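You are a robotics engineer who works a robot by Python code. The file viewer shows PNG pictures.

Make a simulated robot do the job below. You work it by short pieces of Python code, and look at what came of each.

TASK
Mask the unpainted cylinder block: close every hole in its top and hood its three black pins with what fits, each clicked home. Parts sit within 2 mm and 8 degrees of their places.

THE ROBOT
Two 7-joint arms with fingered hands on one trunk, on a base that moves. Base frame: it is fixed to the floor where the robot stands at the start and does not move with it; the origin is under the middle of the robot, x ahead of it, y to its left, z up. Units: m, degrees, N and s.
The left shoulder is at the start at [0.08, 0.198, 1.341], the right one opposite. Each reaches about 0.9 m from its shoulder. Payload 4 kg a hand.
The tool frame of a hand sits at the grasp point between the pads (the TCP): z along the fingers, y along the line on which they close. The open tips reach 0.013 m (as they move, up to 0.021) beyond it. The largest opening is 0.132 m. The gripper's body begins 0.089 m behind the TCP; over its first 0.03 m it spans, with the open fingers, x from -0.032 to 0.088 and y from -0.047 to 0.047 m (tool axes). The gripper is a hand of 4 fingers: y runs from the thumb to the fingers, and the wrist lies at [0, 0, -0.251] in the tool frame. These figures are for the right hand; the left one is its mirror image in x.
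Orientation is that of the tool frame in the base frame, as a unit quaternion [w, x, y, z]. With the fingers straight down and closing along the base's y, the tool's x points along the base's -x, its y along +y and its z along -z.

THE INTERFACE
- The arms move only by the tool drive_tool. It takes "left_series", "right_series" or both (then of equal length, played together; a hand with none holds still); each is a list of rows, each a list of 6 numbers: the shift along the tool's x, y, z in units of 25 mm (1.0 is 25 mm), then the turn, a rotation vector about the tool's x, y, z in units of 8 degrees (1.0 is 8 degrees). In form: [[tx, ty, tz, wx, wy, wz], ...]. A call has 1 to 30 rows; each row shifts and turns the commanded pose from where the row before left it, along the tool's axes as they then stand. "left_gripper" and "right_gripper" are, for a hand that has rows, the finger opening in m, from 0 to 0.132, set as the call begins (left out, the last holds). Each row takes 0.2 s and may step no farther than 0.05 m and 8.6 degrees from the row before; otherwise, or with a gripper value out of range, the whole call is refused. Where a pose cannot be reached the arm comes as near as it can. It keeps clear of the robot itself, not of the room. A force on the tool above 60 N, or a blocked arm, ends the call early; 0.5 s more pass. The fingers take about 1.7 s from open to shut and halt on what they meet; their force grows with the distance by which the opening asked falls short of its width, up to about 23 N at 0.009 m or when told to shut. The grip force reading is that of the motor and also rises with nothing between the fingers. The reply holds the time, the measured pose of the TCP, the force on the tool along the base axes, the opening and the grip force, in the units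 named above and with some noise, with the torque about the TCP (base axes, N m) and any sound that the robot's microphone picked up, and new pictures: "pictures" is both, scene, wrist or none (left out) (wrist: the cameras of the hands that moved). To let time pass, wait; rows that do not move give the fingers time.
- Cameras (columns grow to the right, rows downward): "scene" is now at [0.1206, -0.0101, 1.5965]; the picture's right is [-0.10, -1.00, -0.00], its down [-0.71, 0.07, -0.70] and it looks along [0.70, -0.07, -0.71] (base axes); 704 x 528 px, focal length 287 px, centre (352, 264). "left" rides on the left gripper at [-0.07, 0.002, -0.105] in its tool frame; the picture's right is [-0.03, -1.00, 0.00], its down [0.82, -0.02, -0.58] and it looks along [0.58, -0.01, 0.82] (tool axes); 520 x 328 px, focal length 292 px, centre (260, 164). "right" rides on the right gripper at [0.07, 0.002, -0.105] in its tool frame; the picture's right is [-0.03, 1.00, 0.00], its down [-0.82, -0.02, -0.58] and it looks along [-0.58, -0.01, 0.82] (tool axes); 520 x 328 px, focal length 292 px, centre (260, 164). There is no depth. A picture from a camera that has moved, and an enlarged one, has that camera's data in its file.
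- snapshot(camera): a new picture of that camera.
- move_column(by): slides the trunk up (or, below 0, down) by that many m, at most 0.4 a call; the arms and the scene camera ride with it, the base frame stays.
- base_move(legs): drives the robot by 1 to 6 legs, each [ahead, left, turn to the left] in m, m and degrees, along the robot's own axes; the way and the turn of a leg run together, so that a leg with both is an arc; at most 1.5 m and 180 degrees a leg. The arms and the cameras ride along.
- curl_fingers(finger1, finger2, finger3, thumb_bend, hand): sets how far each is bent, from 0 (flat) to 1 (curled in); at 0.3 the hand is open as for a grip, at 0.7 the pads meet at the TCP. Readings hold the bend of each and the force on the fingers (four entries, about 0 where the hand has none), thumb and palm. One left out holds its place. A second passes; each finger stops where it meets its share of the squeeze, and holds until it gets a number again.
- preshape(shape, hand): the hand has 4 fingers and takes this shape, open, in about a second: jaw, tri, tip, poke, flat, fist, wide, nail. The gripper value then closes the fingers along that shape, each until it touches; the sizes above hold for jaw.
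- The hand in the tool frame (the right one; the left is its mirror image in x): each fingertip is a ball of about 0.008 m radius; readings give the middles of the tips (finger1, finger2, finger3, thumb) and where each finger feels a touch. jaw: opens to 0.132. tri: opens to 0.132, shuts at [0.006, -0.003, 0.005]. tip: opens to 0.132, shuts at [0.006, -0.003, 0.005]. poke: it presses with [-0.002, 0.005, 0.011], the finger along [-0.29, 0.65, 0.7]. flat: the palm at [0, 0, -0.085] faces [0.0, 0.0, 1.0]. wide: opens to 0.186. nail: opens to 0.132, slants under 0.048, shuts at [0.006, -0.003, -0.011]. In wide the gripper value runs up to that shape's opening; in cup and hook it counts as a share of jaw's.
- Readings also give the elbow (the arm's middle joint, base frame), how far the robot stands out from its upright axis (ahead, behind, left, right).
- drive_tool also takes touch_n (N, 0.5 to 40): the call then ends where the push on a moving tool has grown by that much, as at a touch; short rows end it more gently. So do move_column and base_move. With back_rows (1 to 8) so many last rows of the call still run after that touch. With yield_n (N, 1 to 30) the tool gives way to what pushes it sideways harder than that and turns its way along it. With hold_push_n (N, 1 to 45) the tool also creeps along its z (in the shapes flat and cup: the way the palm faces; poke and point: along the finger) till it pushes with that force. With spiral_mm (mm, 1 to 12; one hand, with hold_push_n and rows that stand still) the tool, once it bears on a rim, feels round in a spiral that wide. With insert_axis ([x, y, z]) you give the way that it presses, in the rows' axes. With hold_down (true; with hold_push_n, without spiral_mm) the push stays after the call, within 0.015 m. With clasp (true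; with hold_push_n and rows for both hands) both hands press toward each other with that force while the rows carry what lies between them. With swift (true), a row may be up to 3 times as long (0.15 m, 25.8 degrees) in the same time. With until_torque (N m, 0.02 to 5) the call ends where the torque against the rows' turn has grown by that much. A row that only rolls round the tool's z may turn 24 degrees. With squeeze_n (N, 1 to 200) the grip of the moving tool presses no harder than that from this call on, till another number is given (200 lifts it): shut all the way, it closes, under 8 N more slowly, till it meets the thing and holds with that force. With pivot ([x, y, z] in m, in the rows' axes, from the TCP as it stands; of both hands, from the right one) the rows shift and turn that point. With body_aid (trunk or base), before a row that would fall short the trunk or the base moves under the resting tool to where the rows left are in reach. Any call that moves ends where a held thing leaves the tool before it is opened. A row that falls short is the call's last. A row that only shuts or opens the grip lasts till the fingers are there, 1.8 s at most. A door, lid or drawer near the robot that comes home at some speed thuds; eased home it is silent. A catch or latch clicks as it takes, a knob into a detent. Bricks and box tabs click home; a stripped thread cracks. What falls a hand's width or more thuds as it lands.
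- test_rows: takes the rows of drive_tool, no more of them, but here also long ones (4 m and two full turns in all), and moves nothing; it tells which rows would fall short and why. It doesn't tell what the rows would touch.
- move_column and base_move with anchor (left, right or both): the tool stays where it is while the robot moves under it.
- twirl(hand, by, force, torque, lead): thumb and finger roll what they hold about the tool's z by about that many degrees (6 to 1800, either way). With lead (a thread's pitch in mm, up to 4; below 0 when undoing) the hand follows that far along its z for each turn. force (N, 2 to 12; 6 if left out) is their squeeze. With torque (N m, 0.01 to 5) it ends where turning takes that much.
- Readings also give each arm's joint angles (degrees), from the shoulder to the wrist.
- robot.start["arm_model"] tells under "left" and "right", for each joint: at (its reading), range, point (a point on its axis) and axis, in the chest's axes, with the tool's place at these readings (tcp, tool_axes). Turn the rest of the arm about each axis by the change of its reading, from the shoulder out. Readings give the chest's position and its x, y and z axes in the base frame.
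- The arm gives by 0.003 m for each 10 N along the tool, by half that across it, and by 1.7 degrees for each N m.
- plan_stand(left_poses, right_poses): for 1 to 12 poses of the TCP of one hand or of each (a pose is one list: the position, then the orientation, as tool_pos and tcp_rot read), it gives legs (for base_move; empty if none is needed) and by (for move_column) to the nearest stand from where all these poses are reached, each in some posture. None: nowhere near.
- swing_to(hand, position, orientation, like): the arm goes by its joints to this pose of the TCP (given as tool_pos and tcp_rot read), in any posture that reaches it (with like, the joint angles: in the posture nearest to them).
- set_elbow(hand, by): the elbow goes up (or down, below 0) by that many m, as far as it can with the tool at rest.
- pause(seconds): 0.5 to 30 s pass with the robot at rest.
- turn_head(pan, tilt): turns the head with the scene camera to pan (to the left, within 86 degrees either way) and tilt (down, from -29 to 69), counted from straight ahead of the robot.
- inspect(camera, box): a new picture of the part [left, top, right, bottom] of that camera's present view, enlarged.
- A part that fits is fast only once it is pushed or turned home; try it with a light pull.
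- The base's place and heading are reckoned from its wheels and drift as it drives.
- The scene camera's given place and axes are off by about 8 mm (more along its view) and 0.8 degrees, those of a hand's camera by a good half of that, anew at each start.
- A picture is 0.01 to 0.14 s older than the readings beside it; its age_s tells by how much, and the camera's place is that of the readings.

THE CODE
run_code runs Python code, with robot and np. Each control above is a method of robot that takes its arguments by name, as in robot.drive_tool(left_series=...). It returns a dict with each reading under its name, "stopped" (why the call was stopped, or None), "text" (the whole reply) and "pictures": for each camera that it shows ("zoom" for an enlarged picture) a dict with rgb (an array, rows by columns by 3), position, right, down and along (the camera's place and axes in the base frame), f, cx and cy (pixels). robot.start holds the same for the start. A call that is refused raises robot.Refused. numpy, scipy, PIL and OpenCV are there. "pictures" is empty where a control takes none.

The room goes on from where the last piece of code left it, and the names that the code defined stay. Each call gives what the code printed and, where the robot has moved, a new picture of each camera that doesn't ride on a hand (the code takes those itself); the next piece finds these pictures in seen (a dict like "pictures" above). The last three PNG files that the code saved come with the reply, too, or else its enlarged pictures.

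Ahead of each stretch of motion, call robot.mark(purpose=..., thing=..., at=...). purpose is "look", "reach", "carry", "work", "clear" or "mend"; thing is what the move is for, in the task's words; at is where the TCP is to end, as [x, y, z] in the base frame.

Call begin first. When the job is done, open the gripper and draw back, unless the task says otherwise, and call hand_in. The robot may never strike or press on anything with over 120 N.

Request:
begin()

```text
The code runs in /workdir/runs/start0.
time_s: 0.0
left_tool_pos: [0.5282, 0.0235, 0.9869]
left_tcp_rot: [-0.001, 0.0, 1.0, 0.0]
left_ft_force: [-0.1, -0.9, -0.1]
left_ft_torque: [0.03, -0.04, -0.03]
left_gripper_width: 0.1321
left_grip_force: 0.1
left_shape: jaw
left_bend: [0.3, 0.3, 0.3, 0.3]
left_finger forces: [0.0, 0.0, 0.1, 0.1, 0.0, 0.0]
left_fingertips: [[-0.0178, 0.0744, 0.0053], [0.0187, 0.0734, 0.0054], [0.0174, -0.074, 0.0047], [-0.0179, -0.0741, 0.0051]]
left_joint angles: [-21.3, 9.7, 52.2, 56.0, 106.4, 163.2, -142.3]
left_elbow: [0.2608, 0.1248, 1.1296]
right_tool_pos: [0.233, -0.4471, 0.9858]
right_tcp_rot: [0.0, 0.0, 1.0, 0.0]
right_ft_force: [0.9, -0.7, 0.0]
right_ft_torque: [-0.01, -0.02, 0.03]
right_gripper_width: 0.1318
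right_grip_force: 0.1
right_shape: jaw
right_bend: [0.3, 0.3, 0.3, 0.3]
right_finger forces: [0.0, 0.1, 0.0, 0.0, 0.0, 0.0]
right_fingertips: [[0.0181, 0.0736, 0.0047], [-0.0182, 0.0741, 0.0053], [-0.0176, -0.0739, 0.0052], [0.018, -0.0741, 0.0056]]
right_joint angles: [58.6, -50.7, 89.8, 78.9, 105.9, 163.8, -42.7]
right_elbow: [0.084, -0.2005, 1.1296]
trunk travel left (down, up): [-0.75, 0.09]
robot x, y, heading: [-0.0017, -0.0015, -0.1]
stands out: [0.624, 0.275, 0.284, 0.529]
chest position: [0.0028, -0.0003, 1.3399]
chest axes: [[1.0, 0.0, -0.0016], [0.0, 1.0, 0.0008], [0.0016, -0.0008, 1.0]]
head pan, tilt: [-5.7, 45.3]
at 0 s; pictures: scene
```

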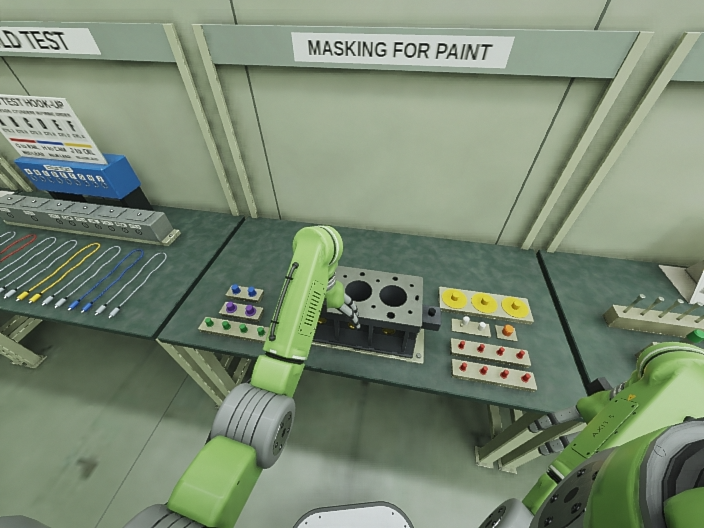

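```python
print(robot.start.keys())
print(robot.start['text'] if 'text' in robot.start else '')
print(robot.start['arm_model'])
import os
print(os.getcwd())
r=robot.inspect(camera='scene', box=[300,240,460,380])
z=r['pictures']['zoom']
print({k:v for k,v in z.items() if k!='rgb'}, z['rgb'].shape)
r=robot.inspect(camera='scene', box=[420,270,560,400])
r=robot.inspect(camera='scene', box=[180,260,320,365])
```

```text
dict_keys(['stopped', 'text', 'time_s', 'left_tool_pos', 'left_tcp_rot', 'left_ft_force', 'left_ft_torque', 'left_gripper_width', 'left_grip_force', 'left_shape', 'left_bend', 'left_finger forces', 'left_fingertips', 'left_joint angles', 'left_elbow', 'right_tool_pos', 'right_tcp_rot', 'right_ft_force', 'right_ft_torque', 'right_gripper_width', 'right_grip_force', 'right_shape', 'right_bend', 'right_finger forces', 'right_fingertips', 'right_joint angles', 'right_elbow', 'trunk travel left (down, up)', 'robot x, y, heading', 'stands out', 'chest position', 'chest axes', 'head pan, tilt', 'pictures', 'arm_model'])
time_s: 0.0
left_tool_pos: [0.5282, 0.0235, 0.9869]
left_tcp_rot: [-0.001, 0.0, 1.0, 0.0]
left_ft_force: [-0.1, -0.9, -0.1]
left_ft_torque: [0.03, -0.04, -0.03]
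left_gripper_width: 0.1321
left_grip_force: 0.1
left_shape: jaw
left_bend: [0.3, 0.3, 0.3, 0.3]
left_finger forces: [0.0, 0.0, 0.1, 0.1, 0.0, 0.0]
left_fingertips: [[-0.0178, 0.0744, 0.0053], [0.0187, 0.0734, 0.0054], [0.0174, -0.074, 0.0047], [-0.0179, -0.0741, 0.0051]]
left_joint angles: [-21.3, 9.7, 52.2, 56.0, 106.4, 163.2, -142.3]
left_elbow: [0.2608, 0.1248, 1.1296]
right_tool_pos: [0.233, -0.4471, 0.9858]
right_tcp_rot: [0.0, 0.0, 1.0, 0.0]
right_ft_force: [0.9, -0.7, 0.0]
right_ft_torque: [-0.01, -0.02, 0.03]
right_gripper_width: 0.1318
right_grip_force: 0.1
right_shape: jaw
right_bend: [0.3, 0.3, 0.3, 0.3]
right_finger forces: [0.0, 0.1, 0.0, 0.0, 0.0, 0.0]
right_fingertips: [[0.0181, 0.0736, 0.0047], [-0.0182, 0.0741, 0.0053], [-0.0176, -0.0739, 0.0052], [0.018, -0.0741, 0.0056]]
right_joint angles: [58.6, -50.7, 89.8, 78.9, 105.9, 163.8, -42.7]
right_elbow: [0.084, -0.2005, 1.1296]
trunk travel left (down, up): [-0.75, 0.09]
robot x, y, heading: [-0.0017, -0.0015, -0.1]
stands out: [0.624, 0.275, 0.284, 0.529]
chest position: [0.0028, -0.0003, 1.3399]
chest axes: [[1.0, 0.0, -0.0016], [0.0, 1.0, 0.0008], [0.0016, -0.0008, 1.0]]
head pan, tilt: [-5.7, 45.3]
{'left': {'at': [-21.25, 9.74, 52.2, 55.99, 106.44, 163.2, -142.3], 'range': [[-107.0, 107.0], [-66.0, 124.0], [-26.0, 95.0], [2.0, 147.0], [-164.0, 164.0], [-164.0, 164.0], [-172.0, 172.0]], 'point': [[0.0777, 0.1987, 0.1001], [0.0778, 0.1987, 0.0001], [0.1046, 0.1882, -0.1654], [0.2586, 0.1283, -0.2123], [0.3547, 0.091, -0.1982], [0.5254, 0.0246, -0.1007], [0.5255, 0.0245, -0.1707]], 'axis': [[-0.0016, 0.0008, 1.0], [-0.3625, -0.932, 0.0002], [-0.3625, -0.932, 0.0002], [-0.3625, -0.932, 0.0002], [-0.8227, 0.3199, -0.4699], [-0.6863, 0.53, 0.498], [-0.0023, 0.001, 1.0]], 'slides': [False, False, False, False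, False, False, False], 'tcp': [0.526, 0.0243, -0.3521], 'tool_axes': [[-1.0, -0.0001, -0.0023], [-0.0001, 1.0, -0.001], [0.0023, -0.001, -1.0]]}, 'right': {'at': [58.55, -50.65, 89.83, 78.9, 105.88, 163.85, -42.69], 'range': [[-107.0, 107.0], [-66.0, 124.0], [-26.0, 95.0], [2.0, 147.0], [-164.0, 164.0], [-164.0, 164.0], [-172.0, 172.0]], 'point': [[0.0777, -0.1963, 0.1005], [0.0778, -0.1964, 0.0004], [0.0103, -0.0857, -0.1062], [0.0804, -0.2001, -0.2135], [0.1341, -0.2881, -0.1991], [0.2295, -0.4442, -0.1012], [0.2297, -0.4442, -0.1712]], 'axis': [[0.0016, -0.0008, -1.0], [-0.8531, -0.5217, -0.0009], [-0.8531, -0.5217, -0.0009], [-0.8531, -0.5217, -0.0009], [0.4596, -0.7523, 0.4721], [0.6377, -0.5878, -0.4979], [0.0025, -0.0012, -1.0]], 'slides': [False, False, False, False, False, False, False], 'tcp': [0.2301, -0.4445, -0.3525], 'tool_axes': [[-1.0, 0.0001, -0.0025], [0.0001, 1.0, -0.0012], [0.0025, -0.0012, -1.0]]}}
/workdir/runs/start0
{'position': array([ 0.1206, -0.0101,  1.5965]), 'right': array([-9.910e-02, -9.951e-01, -7.000e-04]), 'down': array([-0.708 ,  0.071 , -0.7026]), 'along': array([ 0.6992, -0.0691, -0.7116]), 'f': 1083.4, 'cx': 246.4, 'cy': 90.5, 'age_s': 0.027} (528, 704, 3)
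at 0 s; pictures: 002_zoom.png, 003_zoom.png, 004_zoom.png
```

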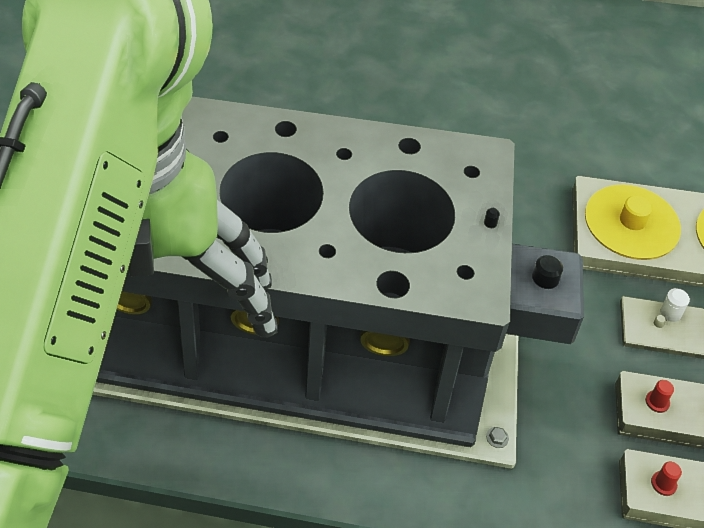

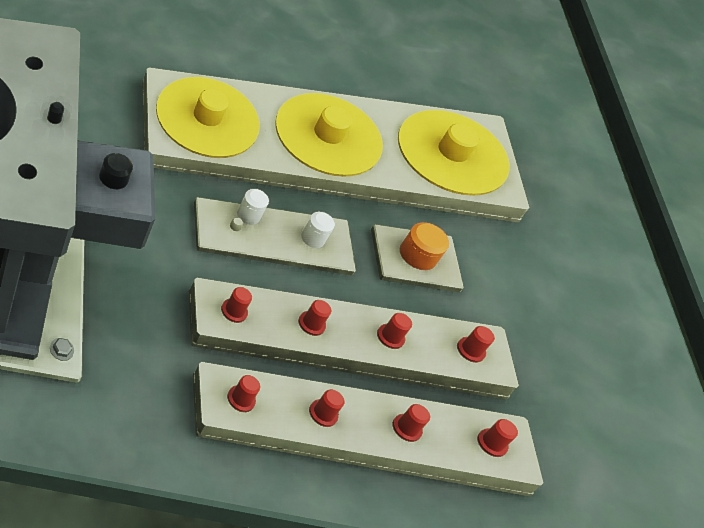

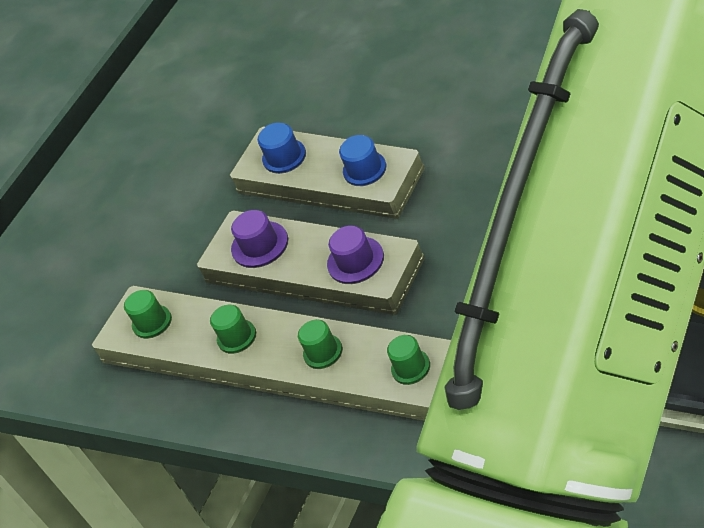

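```python
from PIL import Image
def save(p,name,scale=1):
    im=Image.fromarray(np.asarray(p['rgb']).astype(np.uint8))
    if scale!=1: im=im.resize((int(im.width*scale),int(im.height*scale)),Image.LANCZOS)
    im.save(name)
def meta(p): return {k:(np.round(v,4).tolist() if isinstance(v,np.ndarray) else v) for k,v in p.items() if k!='rgb'}
r=robot.snapshot(camera='left'); L0=r['pictures']['left']; print(meta(L0)); save(L0,'L0.png',2)
r=robot.snapshot(camera='right'); R0=r['pictures']['right']; print(meta(R0)); save(R0,'R0.png',2)
r=robot.inspect(camera='scene', box=[445,308,525,348]); Z=r['pictures']['zoom']; save(Z,'Z0.png'); print(meta(Z))
```

```text
{'position': [0.5994, 0.0241, 1.0927], 'right': [0.0251, -0.9997, -0.0003], 'down': [-0.8156, -0.0207, 0.5783], 'along': [-0.5781, -0.0143, -0.8158], 'f': 292.4, 'cx': 260.0, 'cy': 164.0, 'age_s': 0.048}
{'position': [0.1643, -0.4456, 1.091], 'right': [0.0256, 0.9997, -0.0007], 'down': [0.8166, -0.0205, 0.5769], 'along': [0.5767, -0.0153, -0.8169], 'f': 292.4, 'cx': 260.0, 'cy': 164.0, 'age_s': 0.05}
{'position': [0.1206, -0.0101, 1.5965], 'right': [-0.0991, -0.9951, -0.0007], 'down': [-0.708, 0.071, -0.7026], 'along': [0.6992, -0.0691, -0.7116], 'f': 2528.0, 'cx': -818.4, 'cy': -299.2, 'age_s': 0.027}
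at 0 s; pictures: L0.png, R0.png, Z0.png
```

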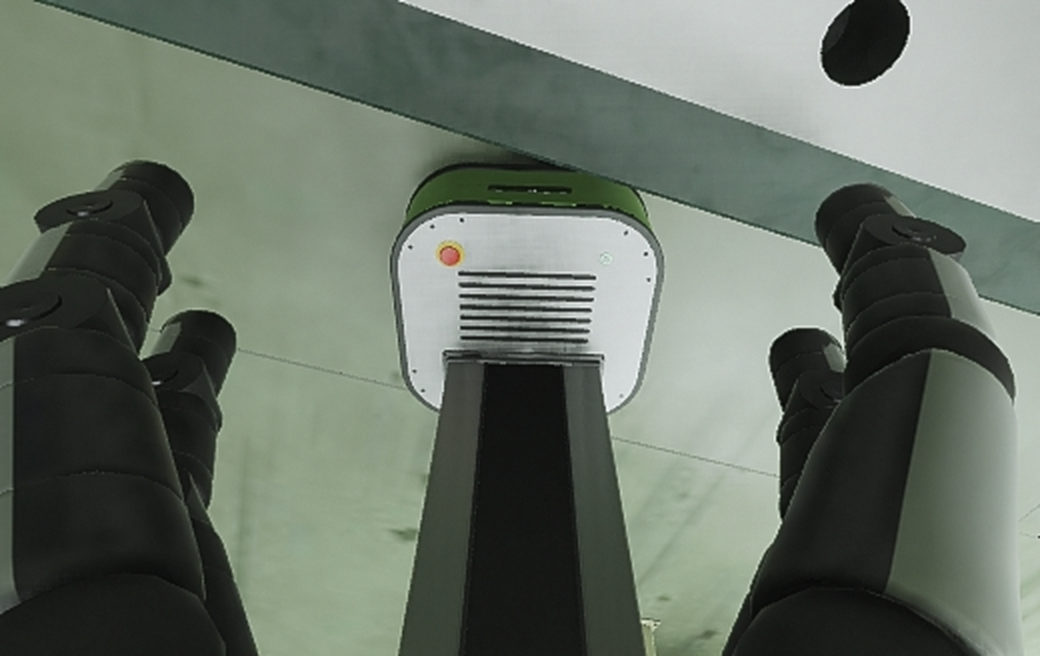

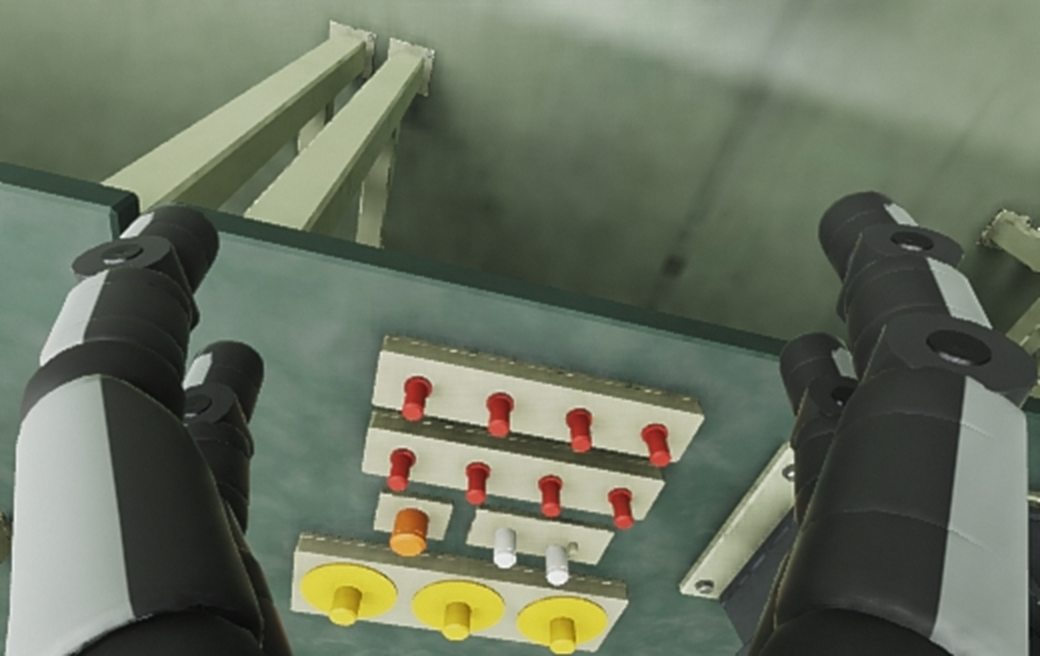

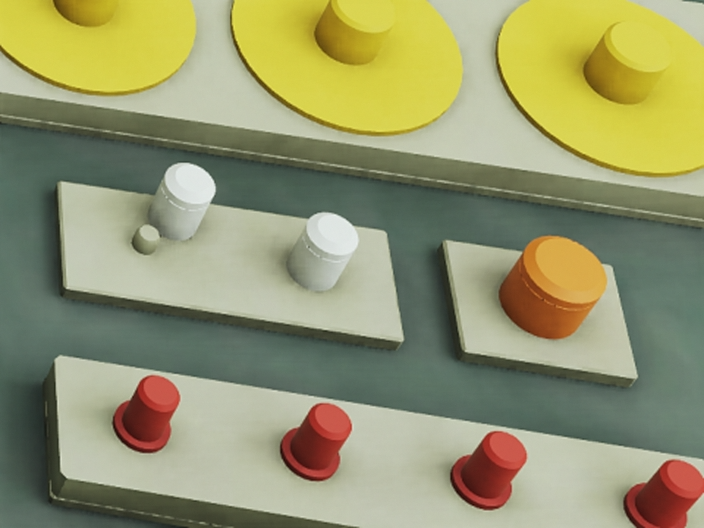

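```python
r=robot.inspect(camera='scene', box=[530,230,704,400]); save(r['pictures']['zoom'],'a.png')
r=robot.inspect(camera='scene', box=[0,80,240,330]); save(r['pictures']['zoom'],'b.png')
r=robot.inspect(camera='scene', box=[270,250,450,385]); save(r['pictures']['zoom'],'c.png')
```

```text
at 0 s; pictures: a.png, b.png, c.png
```

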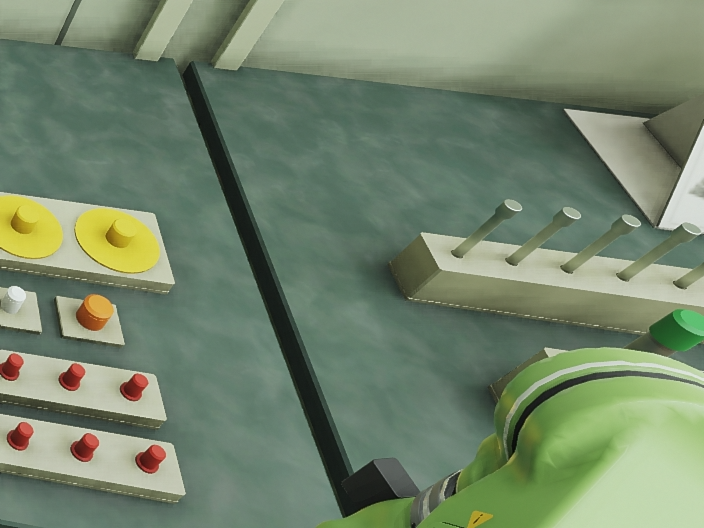

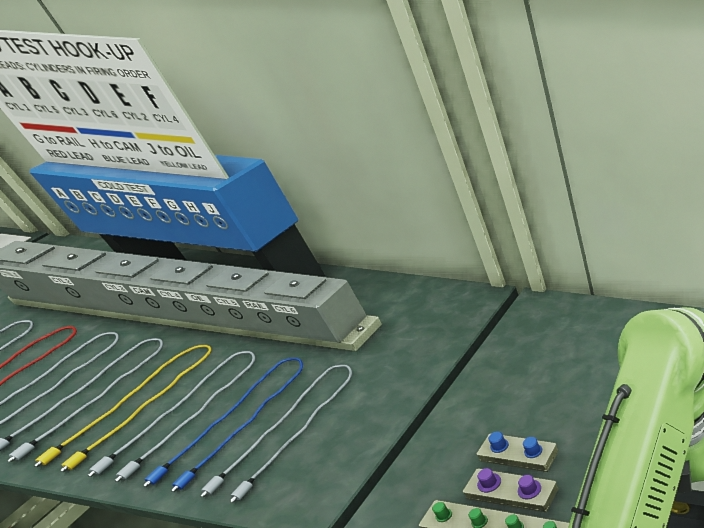

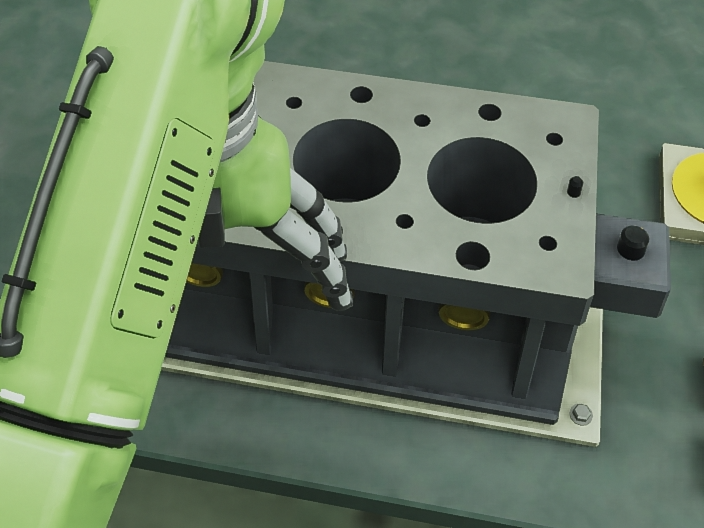

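```python
import cv2
from scipy.spatial.transform import Rotation as Rot
def ray(p,u,v):
    d=np.array(p['along'])+np.array(p['right'])*(u-p['cx'])/p['f']+np.array(p['down'])*(v-p['cy'])/p['f']
    return np.array(p['position'],float), d/np.linalg.norm(d)
def onz(p,u,v,z):
    o,d=ray(p,u,v); return o+d*(z-o[2])/d[2]
def proj(p,X):
    q=np.array(X)-np.array(p['position'])
    w=q@np.array(p['along'])
    return np.array([p['cx']+p['f']*(q@np.array(p['right']))/w, p['cy']+p['f']*(q@np.array(p['down']))/w]).T
def tri(*obs):
    A=np.zeros((3,3));b=np.zeros(3);rs=[]
    for p,u,v in obs:
        o,d=ray(p,u,v); M=np.eye(3)-np.outer(d,d); A+=M;b+=M@o; rs.append((o,d))
    X=np.linalg.solve(A,b)
    return X,[float(np.linalg.norm(np.cross(X-o,d))) for o,d in rs]
def zoom(cam,box,name=None):
    p=robot.inspect(camera=cam,box=[float(b) for b in box])['pictures']['zoom']
    if name: save(p,name)
    return p
SA=zoom('scene',[430,275,550,395],'SA.png')
RA=zoom('right',[140,160,360,328],'RA.png')
RB=zoom('right',[300,190,420,328],'RB.png')
print(meta(SA),meta(RA),meta(RB), RA['rgb'].shape)
```

```text
{'position': [0.1206, -0.0101, 1.5965], 'right': [-0.0991, -0.9951, -0.0007], 'down': [-0.708, 0.071, -0.7026], 'along': [0.6992, -0.0691, -0.7116], 'f': 1264.0, 'cx': -255.2, 'cy': -48.4, 'age_s': 0.027} {'position': [0.1643, -0.4456, 1.091], 'right': [0.0256, 0.9997, -0.0007], 'down': [0.8166, -0.0205, 0.5769], 'along': [0.5767, -0.0153, -0.8169], 'f': 570.8, 'cx': 279.5, 'cy': 7.8, 'age_s': 0.05} {'position': [0.1643, -0.4456, 1.091], 'right': [0.0256, 0.9997, -0.0007], 'down': [0.8166, -0.0205, 0.5769], 'along': [0.5767, -0.0153, -0.8169], 'f': 694.9, 'cx': 22.3, 'cy': -61.8, 'age_s': 0.05} (328, 520, 3)
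at 0 s; pictures: SA.png, RA.png, RB.png
```

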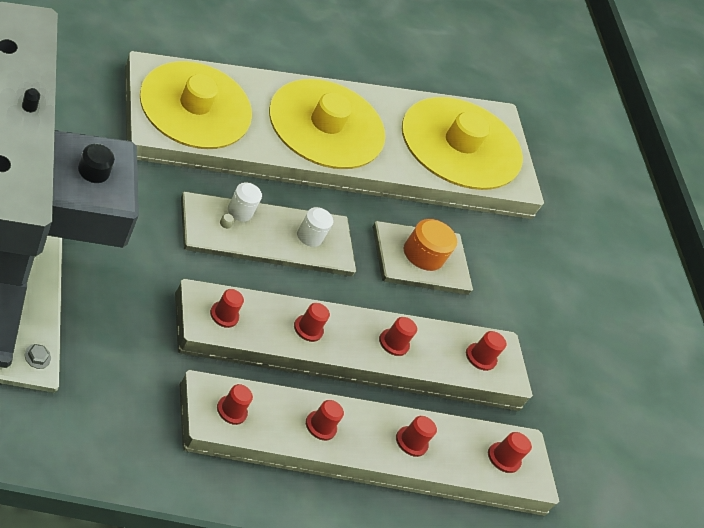

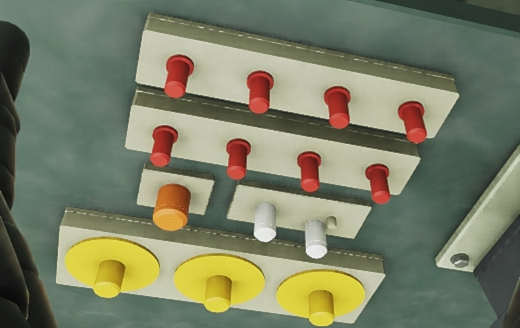

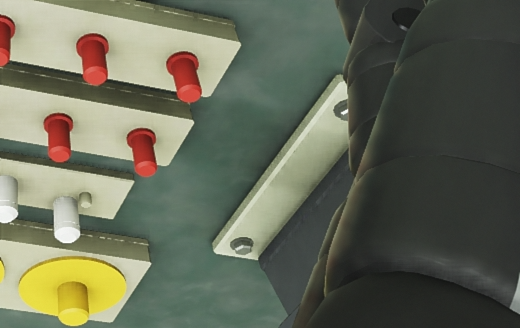

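```python
pairs={
'r1':((241,392),(415,136)),'r2':((332,408),(339,121)),'r3':((424,424),(259,106)),'r4':((518,441),(174,91)),
'r5':((233,296),(380,198)),'r6':((319,310),(310,186)),'r7':((406,324),(237,174)),'r8':((495,339),(160,161)),
'w1':((248,191),(316,252)),'w2':((320,216),(265,235)),'or':((435,233),(170,221)),
'y1':((201,85),(321,319)),'y2':((335,104),(217,304)),'y3':((473,123),(107,290)),
'tray1_c1':((186,447),(458,95)),'tray1_c2':((557,503),(145,30)),
'bolt':((37,355),(460,261)),'peg':((227,218),(332,224))}
for k,(a,b) in pairs.items():
    X,e=tri((SA,*a),(RA,*b)); print(k,X.round(4),np.round(e,4))
```

```text
r1 [ 0.4549 -0.3615  0.8278] [0.0023 0.0023]
r2 [ 0.4376 -0.4131  0.83  ] [0.0018 0.0018]
r3 [ 0.4208 -0.4643  0.8323] [0.0016 0.0016]
r4 [ 0.4037 -0.515   0.8353] [0.0018 0.0018]
r5 [ 0.5195 -0.3803  0.8293] [0.0017 0.0017]
r6 [ 0.5022 -0.4319  0.8315] [0.0012 0.0012]
r7 [ 0.4853 -0.4829  0.8339] [0.0008 0.0008]
r8 [ 0.468  -0.5337  0.8362] [0.0005 0.0005]
w1 [ 0.6044 -0.4262  0.8199] [0.0008 0.0008]
w2 [ 0.5773 -0.4678  0.8216] [0.0002 0.0002]
or [ 0.5545 -0.5412  0.8234] [0. 0.]
y1 [ 0.6953 -0.4212  0.8299] [0.0007 0.0007]
y2 [ 0.6653 -0.5139  0.8315] [0.0005 0.0005]
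y3 [ 0.635  -0.6052  0.8349] [0.0015 0.0015]
tray1_c1 [ 0.4376 -0.3271  0.8025] [0.0063 0.0063]
tray1_c2 [ 0.3725 -0.5319  0.8145] [0.0016 0.0016]
bolt [ 0.5276 -0.284   0.8337] [0.0558 0.0558]
peg [ 0.595  -0.4119  0.8005] [0.0004 0.0004]
at 0 s; pictures: none, as the robot has not moved
```

```python
SC=zoom('scene',[270,250,450,385])
SL=zoom('scene',[180,260,320,365])
S0=robot.start['pictures']['scene']
for z in [0.93,0.94,0.95,0.96,0.97]:
    a=onz(L0,200,0,z);b=onz(L0,520,111,z)
    c=onz(SC,356,263,z);d=onz(SC,590,298,z)
    t=(b-a)/np.linalg.norm(b-a); n=np.array([t[1],-t[0],0])
    print(z,a.round(3),b.round(3),np.degrees(np.arctan2(t[1],t[0])).round(1),((c-a)@n).round(4),((d-a)@n).round(4), onz(L0,433,20,z).round(3))
z=0.95
for k,uv in {'FR':(594,298),'BR':(599,106),'bore3':(482,180),'bore2':(346,160),'h':(548,243),'h2':(554,139),'h3':(404,221),'h4':(422,120),'h5':(294,102),'g1':(490,112),'g2':(361,94),'p':(473,255),'pin':(574,193)}.items():
    print(k,onz(SC,*uv,z).round(4))
for k,uv in {'e1':(157,340),'e2':(580,415),'back1':(243,217),'back2':(538,250)}.items(): print(k,onz(S0,*uv,0.79).round(3))
for k,uv in {'b1':(275,133),'b2':(356,145),'p1':(250,221),'p2':(347,237),'g1':(140,299),'g2':(226,314),'g3':(313,329),'g4':(402,344)}.items(): print(k,onz(SL,*uv,0.83).round(4))
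```

```text
0.93 [0.581 0.053 0.93 ] [ 0.527 -0.135  0.93 ] -106.1 -0.0235 -0.0242 [ 0.576 -0.064  0.93 ]
0.94 [0.583 0.051 0.94 ] [ 0.532 -0.125  0.94 ] -106.1 -0.0152 -0.0159 [ 0.577 -0.059  0.94 ]
0.95 [0.584 0.049 0.95 ] [ 0.536 -0.115  0.95 ] -106.1 -0.0069 -0.0076 [ 0.578 -0.053  0.95 ]
0.96 [0.585 0.048 0.96 ] [ 0.541 -0.106  0.96 ] -106.1 0.0013 0.0007 [ 0.58  -0.048  0.96 ]
0.97 [0.586 0.046 0.97 ] [ 0.545 -0.096  0.97 ] -106.1 0.0096 0.009 [ 0.581 -0.042  0.97 ]
FR [ 0.5111 -0.2315  0.95  ]
BR [ 0.679  -0.2816  0.95  ]
bore3 [ 0.6166 -0.1771  0.95  ]
bore2 [ 0.6451 -0.0807  0.95  ]
h [ 0.5575 -0.2116  0.95  ]
h2 [ 0.6497 -0.2388  0.95  ]
h3 [ 0.586 -0.115  0.95 ]
h4 [ 0.6784 -0.143   0.95  ]
h5 [ 0.7067 -0.0471  0.95  ]
g1 [ 0.6813 -0.1964  0.95  ]
g2 [ 0.7098 -0.1     0.95  ]
p [ 0.5529 -0.1579  0.95  ]
pin [ 0.5983 -0.2407  0.95  ]
e1 [0.641 0.552 0.79 ]
e2 [ 0.306 -0.623  0.79 ]
back1 [1.274 0.391 0.79 ]
back2 [ 0.917 -0.863  0.79 ]
b1 [0.8052 0.3328 0.83  ]
b2 [0.7886 0.2754 0.83  ]
p1 [0.7297 0.3351 0.83  ]
p2 [0.7103 0.2698 0.83  ]
g1 [0.6747 0.3917 0.83  ]
g2 [0.6581 0.3358 0.83  ]
g3 [0.6416 0.2802 0.83  ]
g4 [0.6254 0.2243 0.83  ]
at 0 s; pictures: 014_zoom.png, 015_zoom.png
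```

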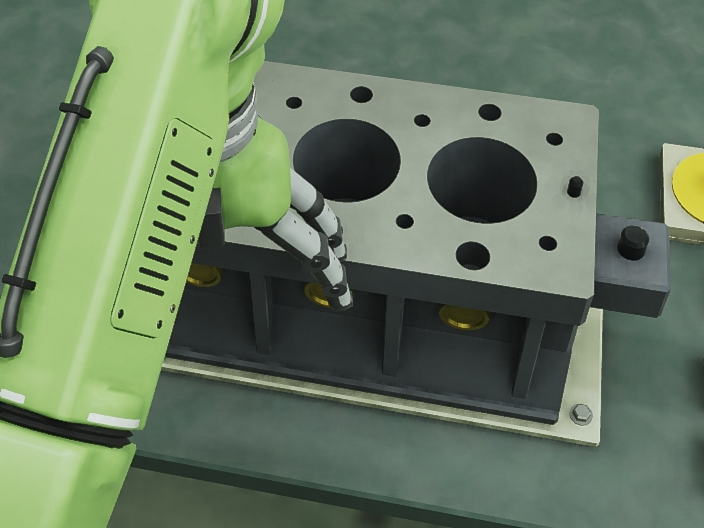

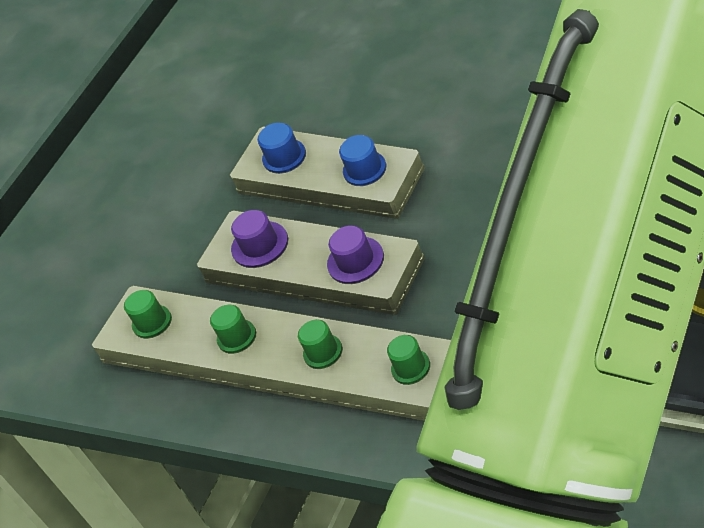

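```python
from scipy.optimize import least_squares
AM=robot.start['arm_model']
def fk(hand,q,full=False):
    m=AM[hand]; R=np.eye(3); t=np.zeros(3); pts=[]
    for i in range(7):
        ax=np.array(m['axis'][i]);ax=ax/np.linalg.norm(ax); p=np.array(m['point'][i])
        pts.append(R@p+t)
        Ri=Rot.from_rotvec(ax*np.radians(q[i]-m['at'][i])).as_matrix()
        t=R@(p-Ri@p)+t; R=R@Ri
    P=R@np.array(m['tcp'])+t; Rt=R@np.array(m['tool_axes']).T
    return (P,Rt,np.array(pts)) if full else (P,Rt)
def Rdown(yaw):
    return Rot.from_euler('z',yaw,degrees=True).as_matrix()@np.diag([-1.,1,-1])
def ik(hand,P,R,q0=None):
    m=AM[hand]; rg=np.array(m['range']); q0=np.array(m['at']) if q0 is None else np.array(q0)
    def f(q):
        p,r=fk(hand,q)
        return np.r_[(p-P)*1000,Rot.from_matrix(r@R.T).as_rotvec()*300,(q-q0)*0.002]
    s=least_squares(f,np.clip(q0,rg[:,0]+2.1,rg[:,1]-2.1),bounds=(rg[:,0]+2,rg[:,1]-2))
    return s.x,np.linalg.norm(s.fun[:6])
th=np.radians(-16.3); nB=np.array([np.cos(th),np.sin(th),0]); lB=np.array([-np.sin(th),np.cos(th),0])
tg={'right':{'r1':(0.45,-0.36,0.82),'r4':(0.40,-0.515,0.82),'y3':(0.635,-0.605,0.82),'y3u':(0.635,-0.605,0.92),'y1':(0.695,-0.42,0.82),'hFR':(0.555,-0.21,0.97),'hBL':(0.735,0.05,0.97),'hBLu':(0.735,0.05,1.03),'hFL':(0.64,0.08,0.97)},
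'left':{'b1':(0.805,0.333,0.82),'g1':(0.675,0.39,0.82),'g5':(0.61,0.17,0.82),'gBR':(0.68,-0.196,0.97),'pFR':(0.553,-0.158,0.97),'pFRu':(0.553,-0.158,1.03),'gBL':(0.74,0,0.97)}}
for n0,dz in [(0.2,-0.1),(0.22,-0.05),(0.2,-0.15)]:
    print('---',n0,dz)
    for h in tg:
        for k,X in tg[h].items():
            X=np.array(X); P=np.array([X@nB-n0,X@lB-0.09,X[2]-1.34-dz])
            out=[]
            for yaw in ([0,45] if h=='right' else [0,-90,-170]):
                q,e=ik(h,P,Rdown(yaw)); out.append((yaw,round(e,1),q.round(0).astype(int).tolist()))
            print(h,k,P.round(2),*out)
```

```text
96, 109, 160, -5]) (45, np.float64(0.0), [24, -46, 71, 87, 120, 148, -39])
right r4 [ 0.33 -0.47 -0.42] (0, np.float64(0.0), [48, -21, 63, 72, 118, 150, -19]) (45, np.float64(0.0), [48, -26, 72, 64, 124, 143, -59])
right y3 [ 0.58 -0.49 -0.42] (0, np.float64(0.0), [31, 41, 22, 34, 139, 120, 18]) (45, np.float64(0.0), [31, 40, 24, 32, 140, 119, -26])
right y3u [ 0.58 -0.49 -0.32] (0, np.float64(0.0), [31, 42, 30, 38, 124, 143, 3]) (45, np.float64(0.0), [31, 41, 34, 34, 126, 140, -40])
right y1 [ 0.58 -0.3  -0.42] (0, np.float64(0.0), [11, 19, 38, 50, 129, 135, 28]) (45, np.float64(0.0), [11, 17, 42, 46, 131, 133, -15])
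right hFR [ 0.39 -0.14 -0.27] (0, np.float64(55.1), [-11, -48, 93, 80, 108, 162, 29]) (45, np.float64(55.1), [-11, -48, 93, 80, 108, 162, -16])
right hBL [ 0.49  0.16 -0.27] (0, np.float64(0.0), [-41, 33, 50, 35, 108, 162, 59]) (45, np.float64(0.0), [-41, 33, 50, 35, 108, 162, 14])
right hBLu [ 0.49  0.16 -0.21] (0, np.float64(0.0), [-41, 38, 62, 18, 108, 162, 59]) (45, np.float64(0.0), [-41, 38, 62, 18, 108, 162, 14])
right hFL [ 0.39  0.17 -0.27] (0, np.float64(0.0), [-49, 9, 82, 27, 108, 162, 67]) (45, np.float64(0.0), [-49, 9, 82, 27, 108, 162, 22])
left b1 [ 0.48  0.46 -0.42] (0, np.float64(0.0), [33, 1, 64, 39, 133, 130, -170]) (-90, np.float64(244.7), [10, -26, 93, 4, 130, 64, -170]) (-170, np.float64(0.0), [33, 0, 87, 4, 36, -111, -76])
left g1 [ 0.34  0.47 -0.42] (0, np.float64(33.3), [43, -35, 93, 40, 138, 119, -170]) (-90, np.float64(267.6), [12, -64, 93, 41, 125, 62, -170]) (-170, np.float64(0.0), [47, -33, 93, 41, 45, -127, -82])
left g5 [ 0.34  0.24 -0.42] (0, np.float64(0.0), [10, -42, 61, 98, 111, 158, -169]) (-90, np.float64(172.7), [-23, -64, 93, 57, 133, 100, -170]) (-170, np.float64(220.0), [-105, -64, -15, 145, 127, 88, -170])
left gBR [ 0.51 -0.09 -0.27] (0, np.float64(0.0), [-34, 21, 67, 30, 108, 162, -129]) (-90, np.float64(91.9), [-39, 8, 93, 4, 136, 118, -170]) (-170, np.float64(345.7), [-58, -18, 93, 4, 120, 63, -170])
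left pFR [ 0.38 -0.09 -0.27] (0, np.float64(25.8), [-44, -13, 93, 39, 108, 162, -119]) (-90, np.float64(104.2), [-50, -14, 93, 33, 128, 134, -170]) (-170, np.float64(316.9), [-79, -64, 93, 65, 125, 82, -170])
left pFRu [ 0.38 -0.09 -0.21] (0, np.float64(64.3), [-44, 4, 93, 23, 108, 162, -119]) (-90, np.float64(129.6), [-50, 13, 93, 4, 126, 137, -170]) (-170, np.float64(344.0), [-80, -64, 93, 72, 123, 87, -170])
left gBL [ 0.51  0.12 -0.27] (0, np.float64(7.0), [-11, -4, 93, 29, 108, 162, -152]) (-90, np.float64(188.4), [-25, 1, 93, 4, 133, 111, -170]) (-170, np.float64(387.2), [-36, -64, 93, 41, 107, 38, -170])
--- 0.22 -0.05
right r1 [ 0.31 -0.31 -0.47] (0, np.float64(0.0), [26, -43, 56, 95, 127, 138, 12]) (45, np.float64(0.0), [26, -48, 64, 89, 131, 133, -30])
right r4 [ 0.31 -0.47 -0.47] (0, np.float64(0.0), [50, -24, 58, 72, 129, 136, -11]) (45, np.float64(0.0), [50, -27, 65, 67, 132, 132, -53])
right y3 [ 0.56 -0.49 -0.47] (0, np.float64(0.0), [32, 35, 22, 35, 143, 113, 21]) (45, np.float64(0.0), [32, 35, 24, 33, 143, 112, -23])
right y3u [ 0.56 -0.49 -0.37] (0, np.float64(0.0), [32, 34, 32, 41, 129, 136, 7]) (45, np.float64(0.0), [32, 33, 36, 37, 130, 134, -36])
right y1 [ 0.56 -0.3  -0.47] (0, np.float64(0.0), [12, 13, 38, 50, 136, 126, 34]) (45, np.float64(0.0), [12, 12, 41, 47, 137, 124, -10])
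right hFR [ 0.37 -0.14 -0.32] (0, np.float64(20.1), [-12, -52, 93, 79, 108, 162, 29]) (45, np.float64(20.1), [-12, -52, 93, 79, 108, 162, -16])
right hBL [ 0.47  0.16 -0.32] (0, np.float64(0.0), [-43, 28, 40, 50, 108, 162, 60]) (45, np.float64(0.0), [-43, 27, 40, 50, 108, 162, 15])
right hBLu [ 0.47  0.16 -0.26] (0, np.float64(0.0), [-43, 28, 61, 29, 108, 162, 60]) (45, np.float64(0.0), [-43, 28, 61, 29, 108, 162, 15])
right hFL [ 0.37  0.17 -0.32] (0, np.float64(0.0), [-51, 3, 71, 43, 108, 162, 69]) (45, np.float64(0.0), [-51, 3, 71, 43, 108, 162, 24])
left b1 [ 0.46  0.46 -0.47] (0, np.float64(0.0), [34, 1, 49, 53, 134, 128, -170]) (-90, np.float64(226.1), [12, -31, 93, 4, 131, 59, -170]) (-170, np.float64(0.0), [34, -4, 86, 4, 32, -103, -82])
left g1 [ 0.32  0.47 -0.47] (0, np.float64(18.9), [47, -38, 93, 36, 143, 110, -170]) (-90, np.float64(246.7), [15, -64, 93, 34, 126, 56, -170]) (-170, np.float64(0.0), [49, -37, 93, 37, 37, -114, -91])
left g5 [ 0.32  0.24 -0.47] (0, np.float64(0.0), [11, -38, 44, 106, 122, 145, -158]) (-90, np.float64(147.3), [-29, -64, 50, 105, 133, 99, -170]) (-170, np.float64(186.4), [-105, -64, -19, 145, 133, 82, -168])
left gBR [ 0.49 -0.09 -0.32] (0, np.float64(0.0), [-35, 14, 58, 45, 108, 162, -128]) (-90, np.float64(70.5), [-40, 3, 93, 4, 138, 115, -170]) (-170, np.float64(319.9), [-59, -22, 93, 4, 122, 61, -170])
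left pFR [ 0.36 -0.09 -0.32] (0, np.float64(0.0), [-46, -21, 92, 47, 108, 162, -117]) (-90, np.float64(75.3), [-51, -27, 93, 45, 129, 132, -170]) (-170, np.float64(287.9), [-80, -64, 93, 60, 126, 81, -170])
left pFRu [ 0.36 -0.09 -0.26] (0, np.float64(40.8), [-46, -17, 93, 45, 108, 162, -117]) (-90, np.float64(109.1), [-53, -26, 93, 50, 126, 137, -170]) (-170, np.float64(315.0), [-82, -64, 93, 67, 124, 86, -170])
left gBL [ 0.49  0.12 -0.32] (0, np.float64(0.0), [-11, -13, 86, 45, 108, 162, -151]) (-90, np.float64(170.3), [-25, -4, 93, 4, 134, 108, -170]) (-170, np.float64(367.1), [-32, -39, 93, 4, 105, 34, -170])
--- 0.2 -0.15
right r1 [ 0.33 -0.31 -0.37] (0, np.float64(0.0), [24, -51, 83, 85, 108, 162, -6]) (45, np.float64(0.0), [24, -52, 85, 83, 111, 159, -48])
right r4 [ 0.33 -0.47 -0.37] (0, np.float64(0.0), [48, -24, 76, 66, 108, 162, -30]) (45, np.float64(0.0), [48, -28, 84, 59, 116, 153, -67])
right y3 [ 0.58 -0.49 -0.37] (0, np.float64(0.0), [31, 40, 27, 37, 132, 131, 11]) (45, np.float64(0.0), [31, 40, 30, 34, 133, 130, -33])
right y3u [ 0.58 -0.49 -0.27] (0, np.float64(0.0), [31, 46, 32, 38, 113, 156, -7]) (45, np.float64(0.0), [31, 44, 37, 32, 118, 151, -48])
right y1 [ 0.58 -0.3  -0.37] (0, np.float64(0.0), [11, 20, 40, 53, 118, 150, 17]) (45, np.float64(0.0), [11, 18, 47, 46, 122, 145, -24])
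right hFR [ 0.39 -0.14 -0.22] (0, np.float64(90.4), [-11, -50, 93, 87, 108, 162, 29]) (45, np.float64(90.4), [-11, -50, 93, 87, 108, 162, -16])
right hBL [ 0.49  0.16 -0.22] (0, np.float64(0.0), [-41, 36, 61, 20, 108, 162, 59]) (45, np.float64(0.0), [-41, 36, 61, 20, 108, 162, 14])
right hBLu [ 0.49  0.16 -0.16] (0, np.float64(0.0), [-41, 46, 67, 5, 108, 162, 59]) (45, np.float64(0.0), [-41, 46, 67, 5, 108, 162, 14])
right hFL [ 0.39  0.17 -0.22] (0, np.float64(0.0), [-49, 15, 92, 10, 108, 162, 67]) (45, np.float64(0.0), [-49, 15, 92, 10, 108, 162, 22])
left b1 [ 0.48  0.46 -0.37] (0, np.float64(0.0), [33, 0, 82, 22, 133, 130, -170]) (-90, np.float64(266.9), [9, -21, 93, 4, 128, 70, -170]) (-170, np.float64(0.0), [33, 1, 92, 4, 41, -120, -72])
left g1 [ 0.34  0.47 -0.37] (0, np.float64(58.3), [41, -36, 93, 49, 133, 125, -170]) (-90, np.float64(291.2), [10, -64, 93, 47, 123, 69, -170]) (-170, np.float64(0.0), [47, -31, 93, 48, 56, -143, -71])
left g5 [ 0.34  0.24 -0.37] (0, np.float64(0.0), [10, -55, 85, 88, 110, 159, -170]) (-90, np.float64(196.3), [-26, -64, 93, 64, 129, 107, -170]) (-170, np.float64(246.4), [-105, -64, -12, 145, 124, 92, -170])
left gBR [ 0.51 -0.09 -0.22] (0, np.float64(0.0), [-34, 26, 77, 15, 108, 162, -129]) (-90, np.float64(110.9), [-40, 12, 93, 4, 134, 122, -170]) (-170, np.float64(369.4), [-58, -13, 93, 4, 120, 68, -170])
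left pFR [ 0.38 -0.09 -0.22] (0, np.float64(58.6), [-44, -2, 93, 29, 108, 162, -119]) (-90, np.float64(125.2), [-50, 12, 93, 4, 126, 136, -170]) (-170, np.float64(339.5), [-80, -64, 93, 71, 123, 86, -170])
left pFRu [ 0.38 -0.09 -0.16] (0, np.float64(83.1), [-44, 21, 93, 4, 108, 162, -119]) (-90, np.float64(150.8), [-51, 18, 93, 4, 124, 140, -170]) (-170, np.float64(366.6), [-81, -64, 93, 78, 122, 90, -170])
left gBL [ 0.51  0.12 -0.22] (0, np.float64(35.0), [-11, 9, 93, 15, 108, 162, -152]) (-90, np.float64(210.5), [-25, 6, 93, 4, 131, 116, -170]) (-170, np.float64(412.8), [-38, -64, 93, 47, 107, 42, -170])
at 0 s; pictures: none, as the robot has not moved
```

```python
tg={'right':{'r1':(0.45,-0.36,0.82),'r1u':(0.45,-0.36,0.95),'r4':(0.40,-0.515,0.82),'y3':(0.635,-0.605,0.82),'y1':(0.695,-0.42,0.82),'hFR':(0.555,-0.21,0.97),'hFRu':(0.555,-0.21,1.03),'hF2u':(0.586,-0.115,1.03),'hBL':(0.735,0.05,0.97),'hBLu':(0.735,0.05,1.03),'hFLu':(0.64,0.08,1.03)},
'left':{'b1':(0.805,0.333,0.82),'g1':(0.675,0.39,0.82),'g5':(0.61,0.17,0.82),'g5u':(0.61,0.17,1.0),'gBR':(0.68,-0.196,0.97),'pFR':(0.553,-0.158,0.97),'pFRu':(0.553,-0.158,1.03),'pFLu':(0.61,0.03,1.03),'gBLu':(0.74,0,1.03)}}
q00={'right':[20,-10,60,60,115,150,0],'left':[0,-10,60,60,115,150,0]}
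for n0 in [0.10,0.13,0.16,0.19]:
  for dz in [0,0.04,0.07]:
    bad=[]
    for h in tg:
        for k,X in tg[h].items():
            X=np.array(X); P=np.array([X@nB-n0,X@lB-0.07,X[2]-1.34-dz])
            q,e=ik(h,P,Rdown(0 if h=='right' else 150),q00[h])
            if e>0.5: bad.append((k,round(float(e))))
    print(n0,dz,bad)
```

```text
0.1 0 [('y3', 54), ('y1', 18), ('hBL', 3), ('pFLu', 1)]
0.1 0.04 [('y3', 68), ('y1', 32), ('hBL', 9), ('b1', 3)]
0.1 0.07 [('y3', 79), ('y1', 43), ('hBL', 16), ('hBLu', 4), ('b1', 15)]
0.13 0 [('y3', 34), ('hFRu', 7), ('g5u', 2), ('pFLu', 14)]
0.13 0.04 [('y3', 48), ('y1', 10)]
0.13 0.07 [('y3', 59), ('y1', 22)]
0.16 0 [('y3', 14), ('hFRu', 18), ('hF2u', 3), ('g5u', 6), ('pFLu', 22)]
0.16 0.04 [('y3', 28)]
0.16 0.07 [('y3', 40), ('y1', 2)]
0.19 0 [('hFRu', 24), ('hF2u', 14), ('g5u', 6), ('pFRu', 1), ('pFLu', 27)]
0.19 0.04 [('y3', 9)]
0.19 0.07 [('y3', 21)]
at 0 s; pictures: none, as the robot has not moved
```

```python
for z in [0.2,0.3]:
    print(z,onz(L0,263,103,z).round(3),onz(L0,263,178,z).round(3), onz(L0,197,135,z).round(3),onz(L0,331,135,z).round(3))
ST={'last':robot.start}
def q2R(q): return Rot.from_quat([q[1],q[2],q[3],q[0]]).as_matrix()
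def R2q(R):
    x,y,z,w=Rot.from_matrix(R).as_quat(); return [w,x,y,z]
def pose(h,r=None):
    r=r or ST['last']; return np.array(r[h+'_tool_pos'],float),q2R(r[h+'_tcp_rot'])
def rows_from(P0,R0,poses):
    rows=[];P,R=P0,R0
    for Pn,Rn in poses:
        rows.append([*(R.T@(Pn-P)/0.025),*(np.degrees(Rot.from_matrix(R.T@Rn).as_rotvec())/8)]); P,R=Pn,Rn
    return [[float(v) for v in r] for r in rows]
def path(P0,R0,wps,R1,step=0.04,astep=8.0,n=None,blend=0.03,rspan=(0,1),ease=True):
    # polyline with rounded corners, eased; rotation spread over rspan of the way
    pts=[np.array(P0,float)]+[np.array(w,float) for w in wps]
    dense=[pts[0]]
    for i in range(1,len(pts)-1):
        a,b,c=pts[i-1],pts[i],pts[i+1]
        la,lc=np.linalg.norm(b-a),np.linalg.norm(c-b)
        s=b+(a-b)/la*min(blend,la*0.5); e=b+(c-b)/lc*min(blend,lc*0.5)
        for t in np.linspace(0,1,12): dense.append((1-t)**2*s+2*t*(1-t)*b+t*t*e)
    dense.append(pts[-1]); dense=np.array(dense)
    S=np.r_[0,np.cumsum(np.linalg.norm(np.diff(dense,axis=0),axis=1)+1e-9)]
    rv=Rot.from_matrix(R1@R0.T).as_rotvec(); ang=np.degrees(np.linalg.norm(rv))
    def make(n):
        w=np.ones(n)
        if ease and n>=4: w[0]=0.55; w[-1]=0.4; w[-2]=0.8
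        f=np.cumsum(w)/w.sum(); out=[]
        for t in f:
            P=np.array([np.interp(t*S[-1],S,dense[:,k]) for k in range(3)])
            u=np.clip((t-rspan[0])/(rspan[1]-rspan[0]),0,1)
            out.append((P,Rot.from_rotvec(rv*u).as_matrix()@R0))
        return out,w.max()/w.sum()
    if n is None:
        n=1
        while True:
            o,m=make(n)
            if m*S[-1]<=step and m*ang/(rspan[1]-rspan[0])<=astep: break
            n+=1
    return make(n)[0]
PL,RL=pose('left');PR,RR=pose('right')
pl=path(PL,RL,[PL+[-0.05,0.03,0.03],[0.36,0.43,0.97]],Rdown(90),blend=0.04)
pr=path(PR,RR,[[0.34,-0.38,0.95]],Rdown(90),n=len(pl))
rl,rr=rows_from(PL,RL,pl),rows_from(PR,RR,pr)
print(len(rl))
print(robot.test_rows(left_series=rl,right_series=rr)['text'])
for h,yaws in [('right',[90,60,-90]),('left',[90,120])]:
  for yaw in yaws:
    bad=[];j7=[]
    for k,X in tg[h].items():
        X=np.array(X); P=np.array([X@nB-0.2,X@lB-0.05,X[2]-1.34-0.045])
        q,e=ik(h,P,Rdown(yaw),q00[h]); j7.append(int(q[6]))
        if e>0.5: bad.append((k,round(float(e))))
    print(h,yaw,bad,j7)
```

```text
0.2 [0.211 0.005 0.2  ] [-0.099 -0.005  0.2  ] [0.085 0.232 0.2  ] [ 0.097 -0.237  0.2  ]
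0.3 [0.254 0.007 0.3  ] [-0.021 -0.002  0.3  ] [0.143 0.209 0.3  ] [ 0.154 -0.207  0.3  ]
13
right hand would fall short: row 3, 4, 5, 6, 7, 8 (row 3: the arm would meet the robot's body; short by 0.004 m and 3.0 degrees; another posture of the arm reaches the last pose; with body_aid the robot looks for a place from which the rows are in reach)
left fingertips at the last pose, as now bent (base frame): [[0.286, 0.448, 0.965], [0.286, 0.412, 0.965], [0.434, 0.412, 0.965], [0.434, 0.448, 0.965]]
right fingertips at the last pose, as now bent (base frame): [[0.265, -0.396, 0.947], [0.265, -0.36, 0.947], [0.413, -0.36, 0.947], [0.413, -0.396, 0.947]]
right 90 [] [-52, -69, -79, -51, -37, -40, -48, -33, 1, -6, -8]
right 60 [] [-23, -41, -50, -21, -8, -14, -21, -8, 31, 22, 18]
right -90 [('hBL', 16)] [124, 91, 97, 128, 141, 125, 125, 139, 169, 167, 159]
left 90 [] [-68, -85, -55, -76, -21, -19, -26, -58, -55]
left 120 [] [-38, -56, -25, -50, 6, 6, -2, -28, -28]
at 0 s; pictures: scene
```

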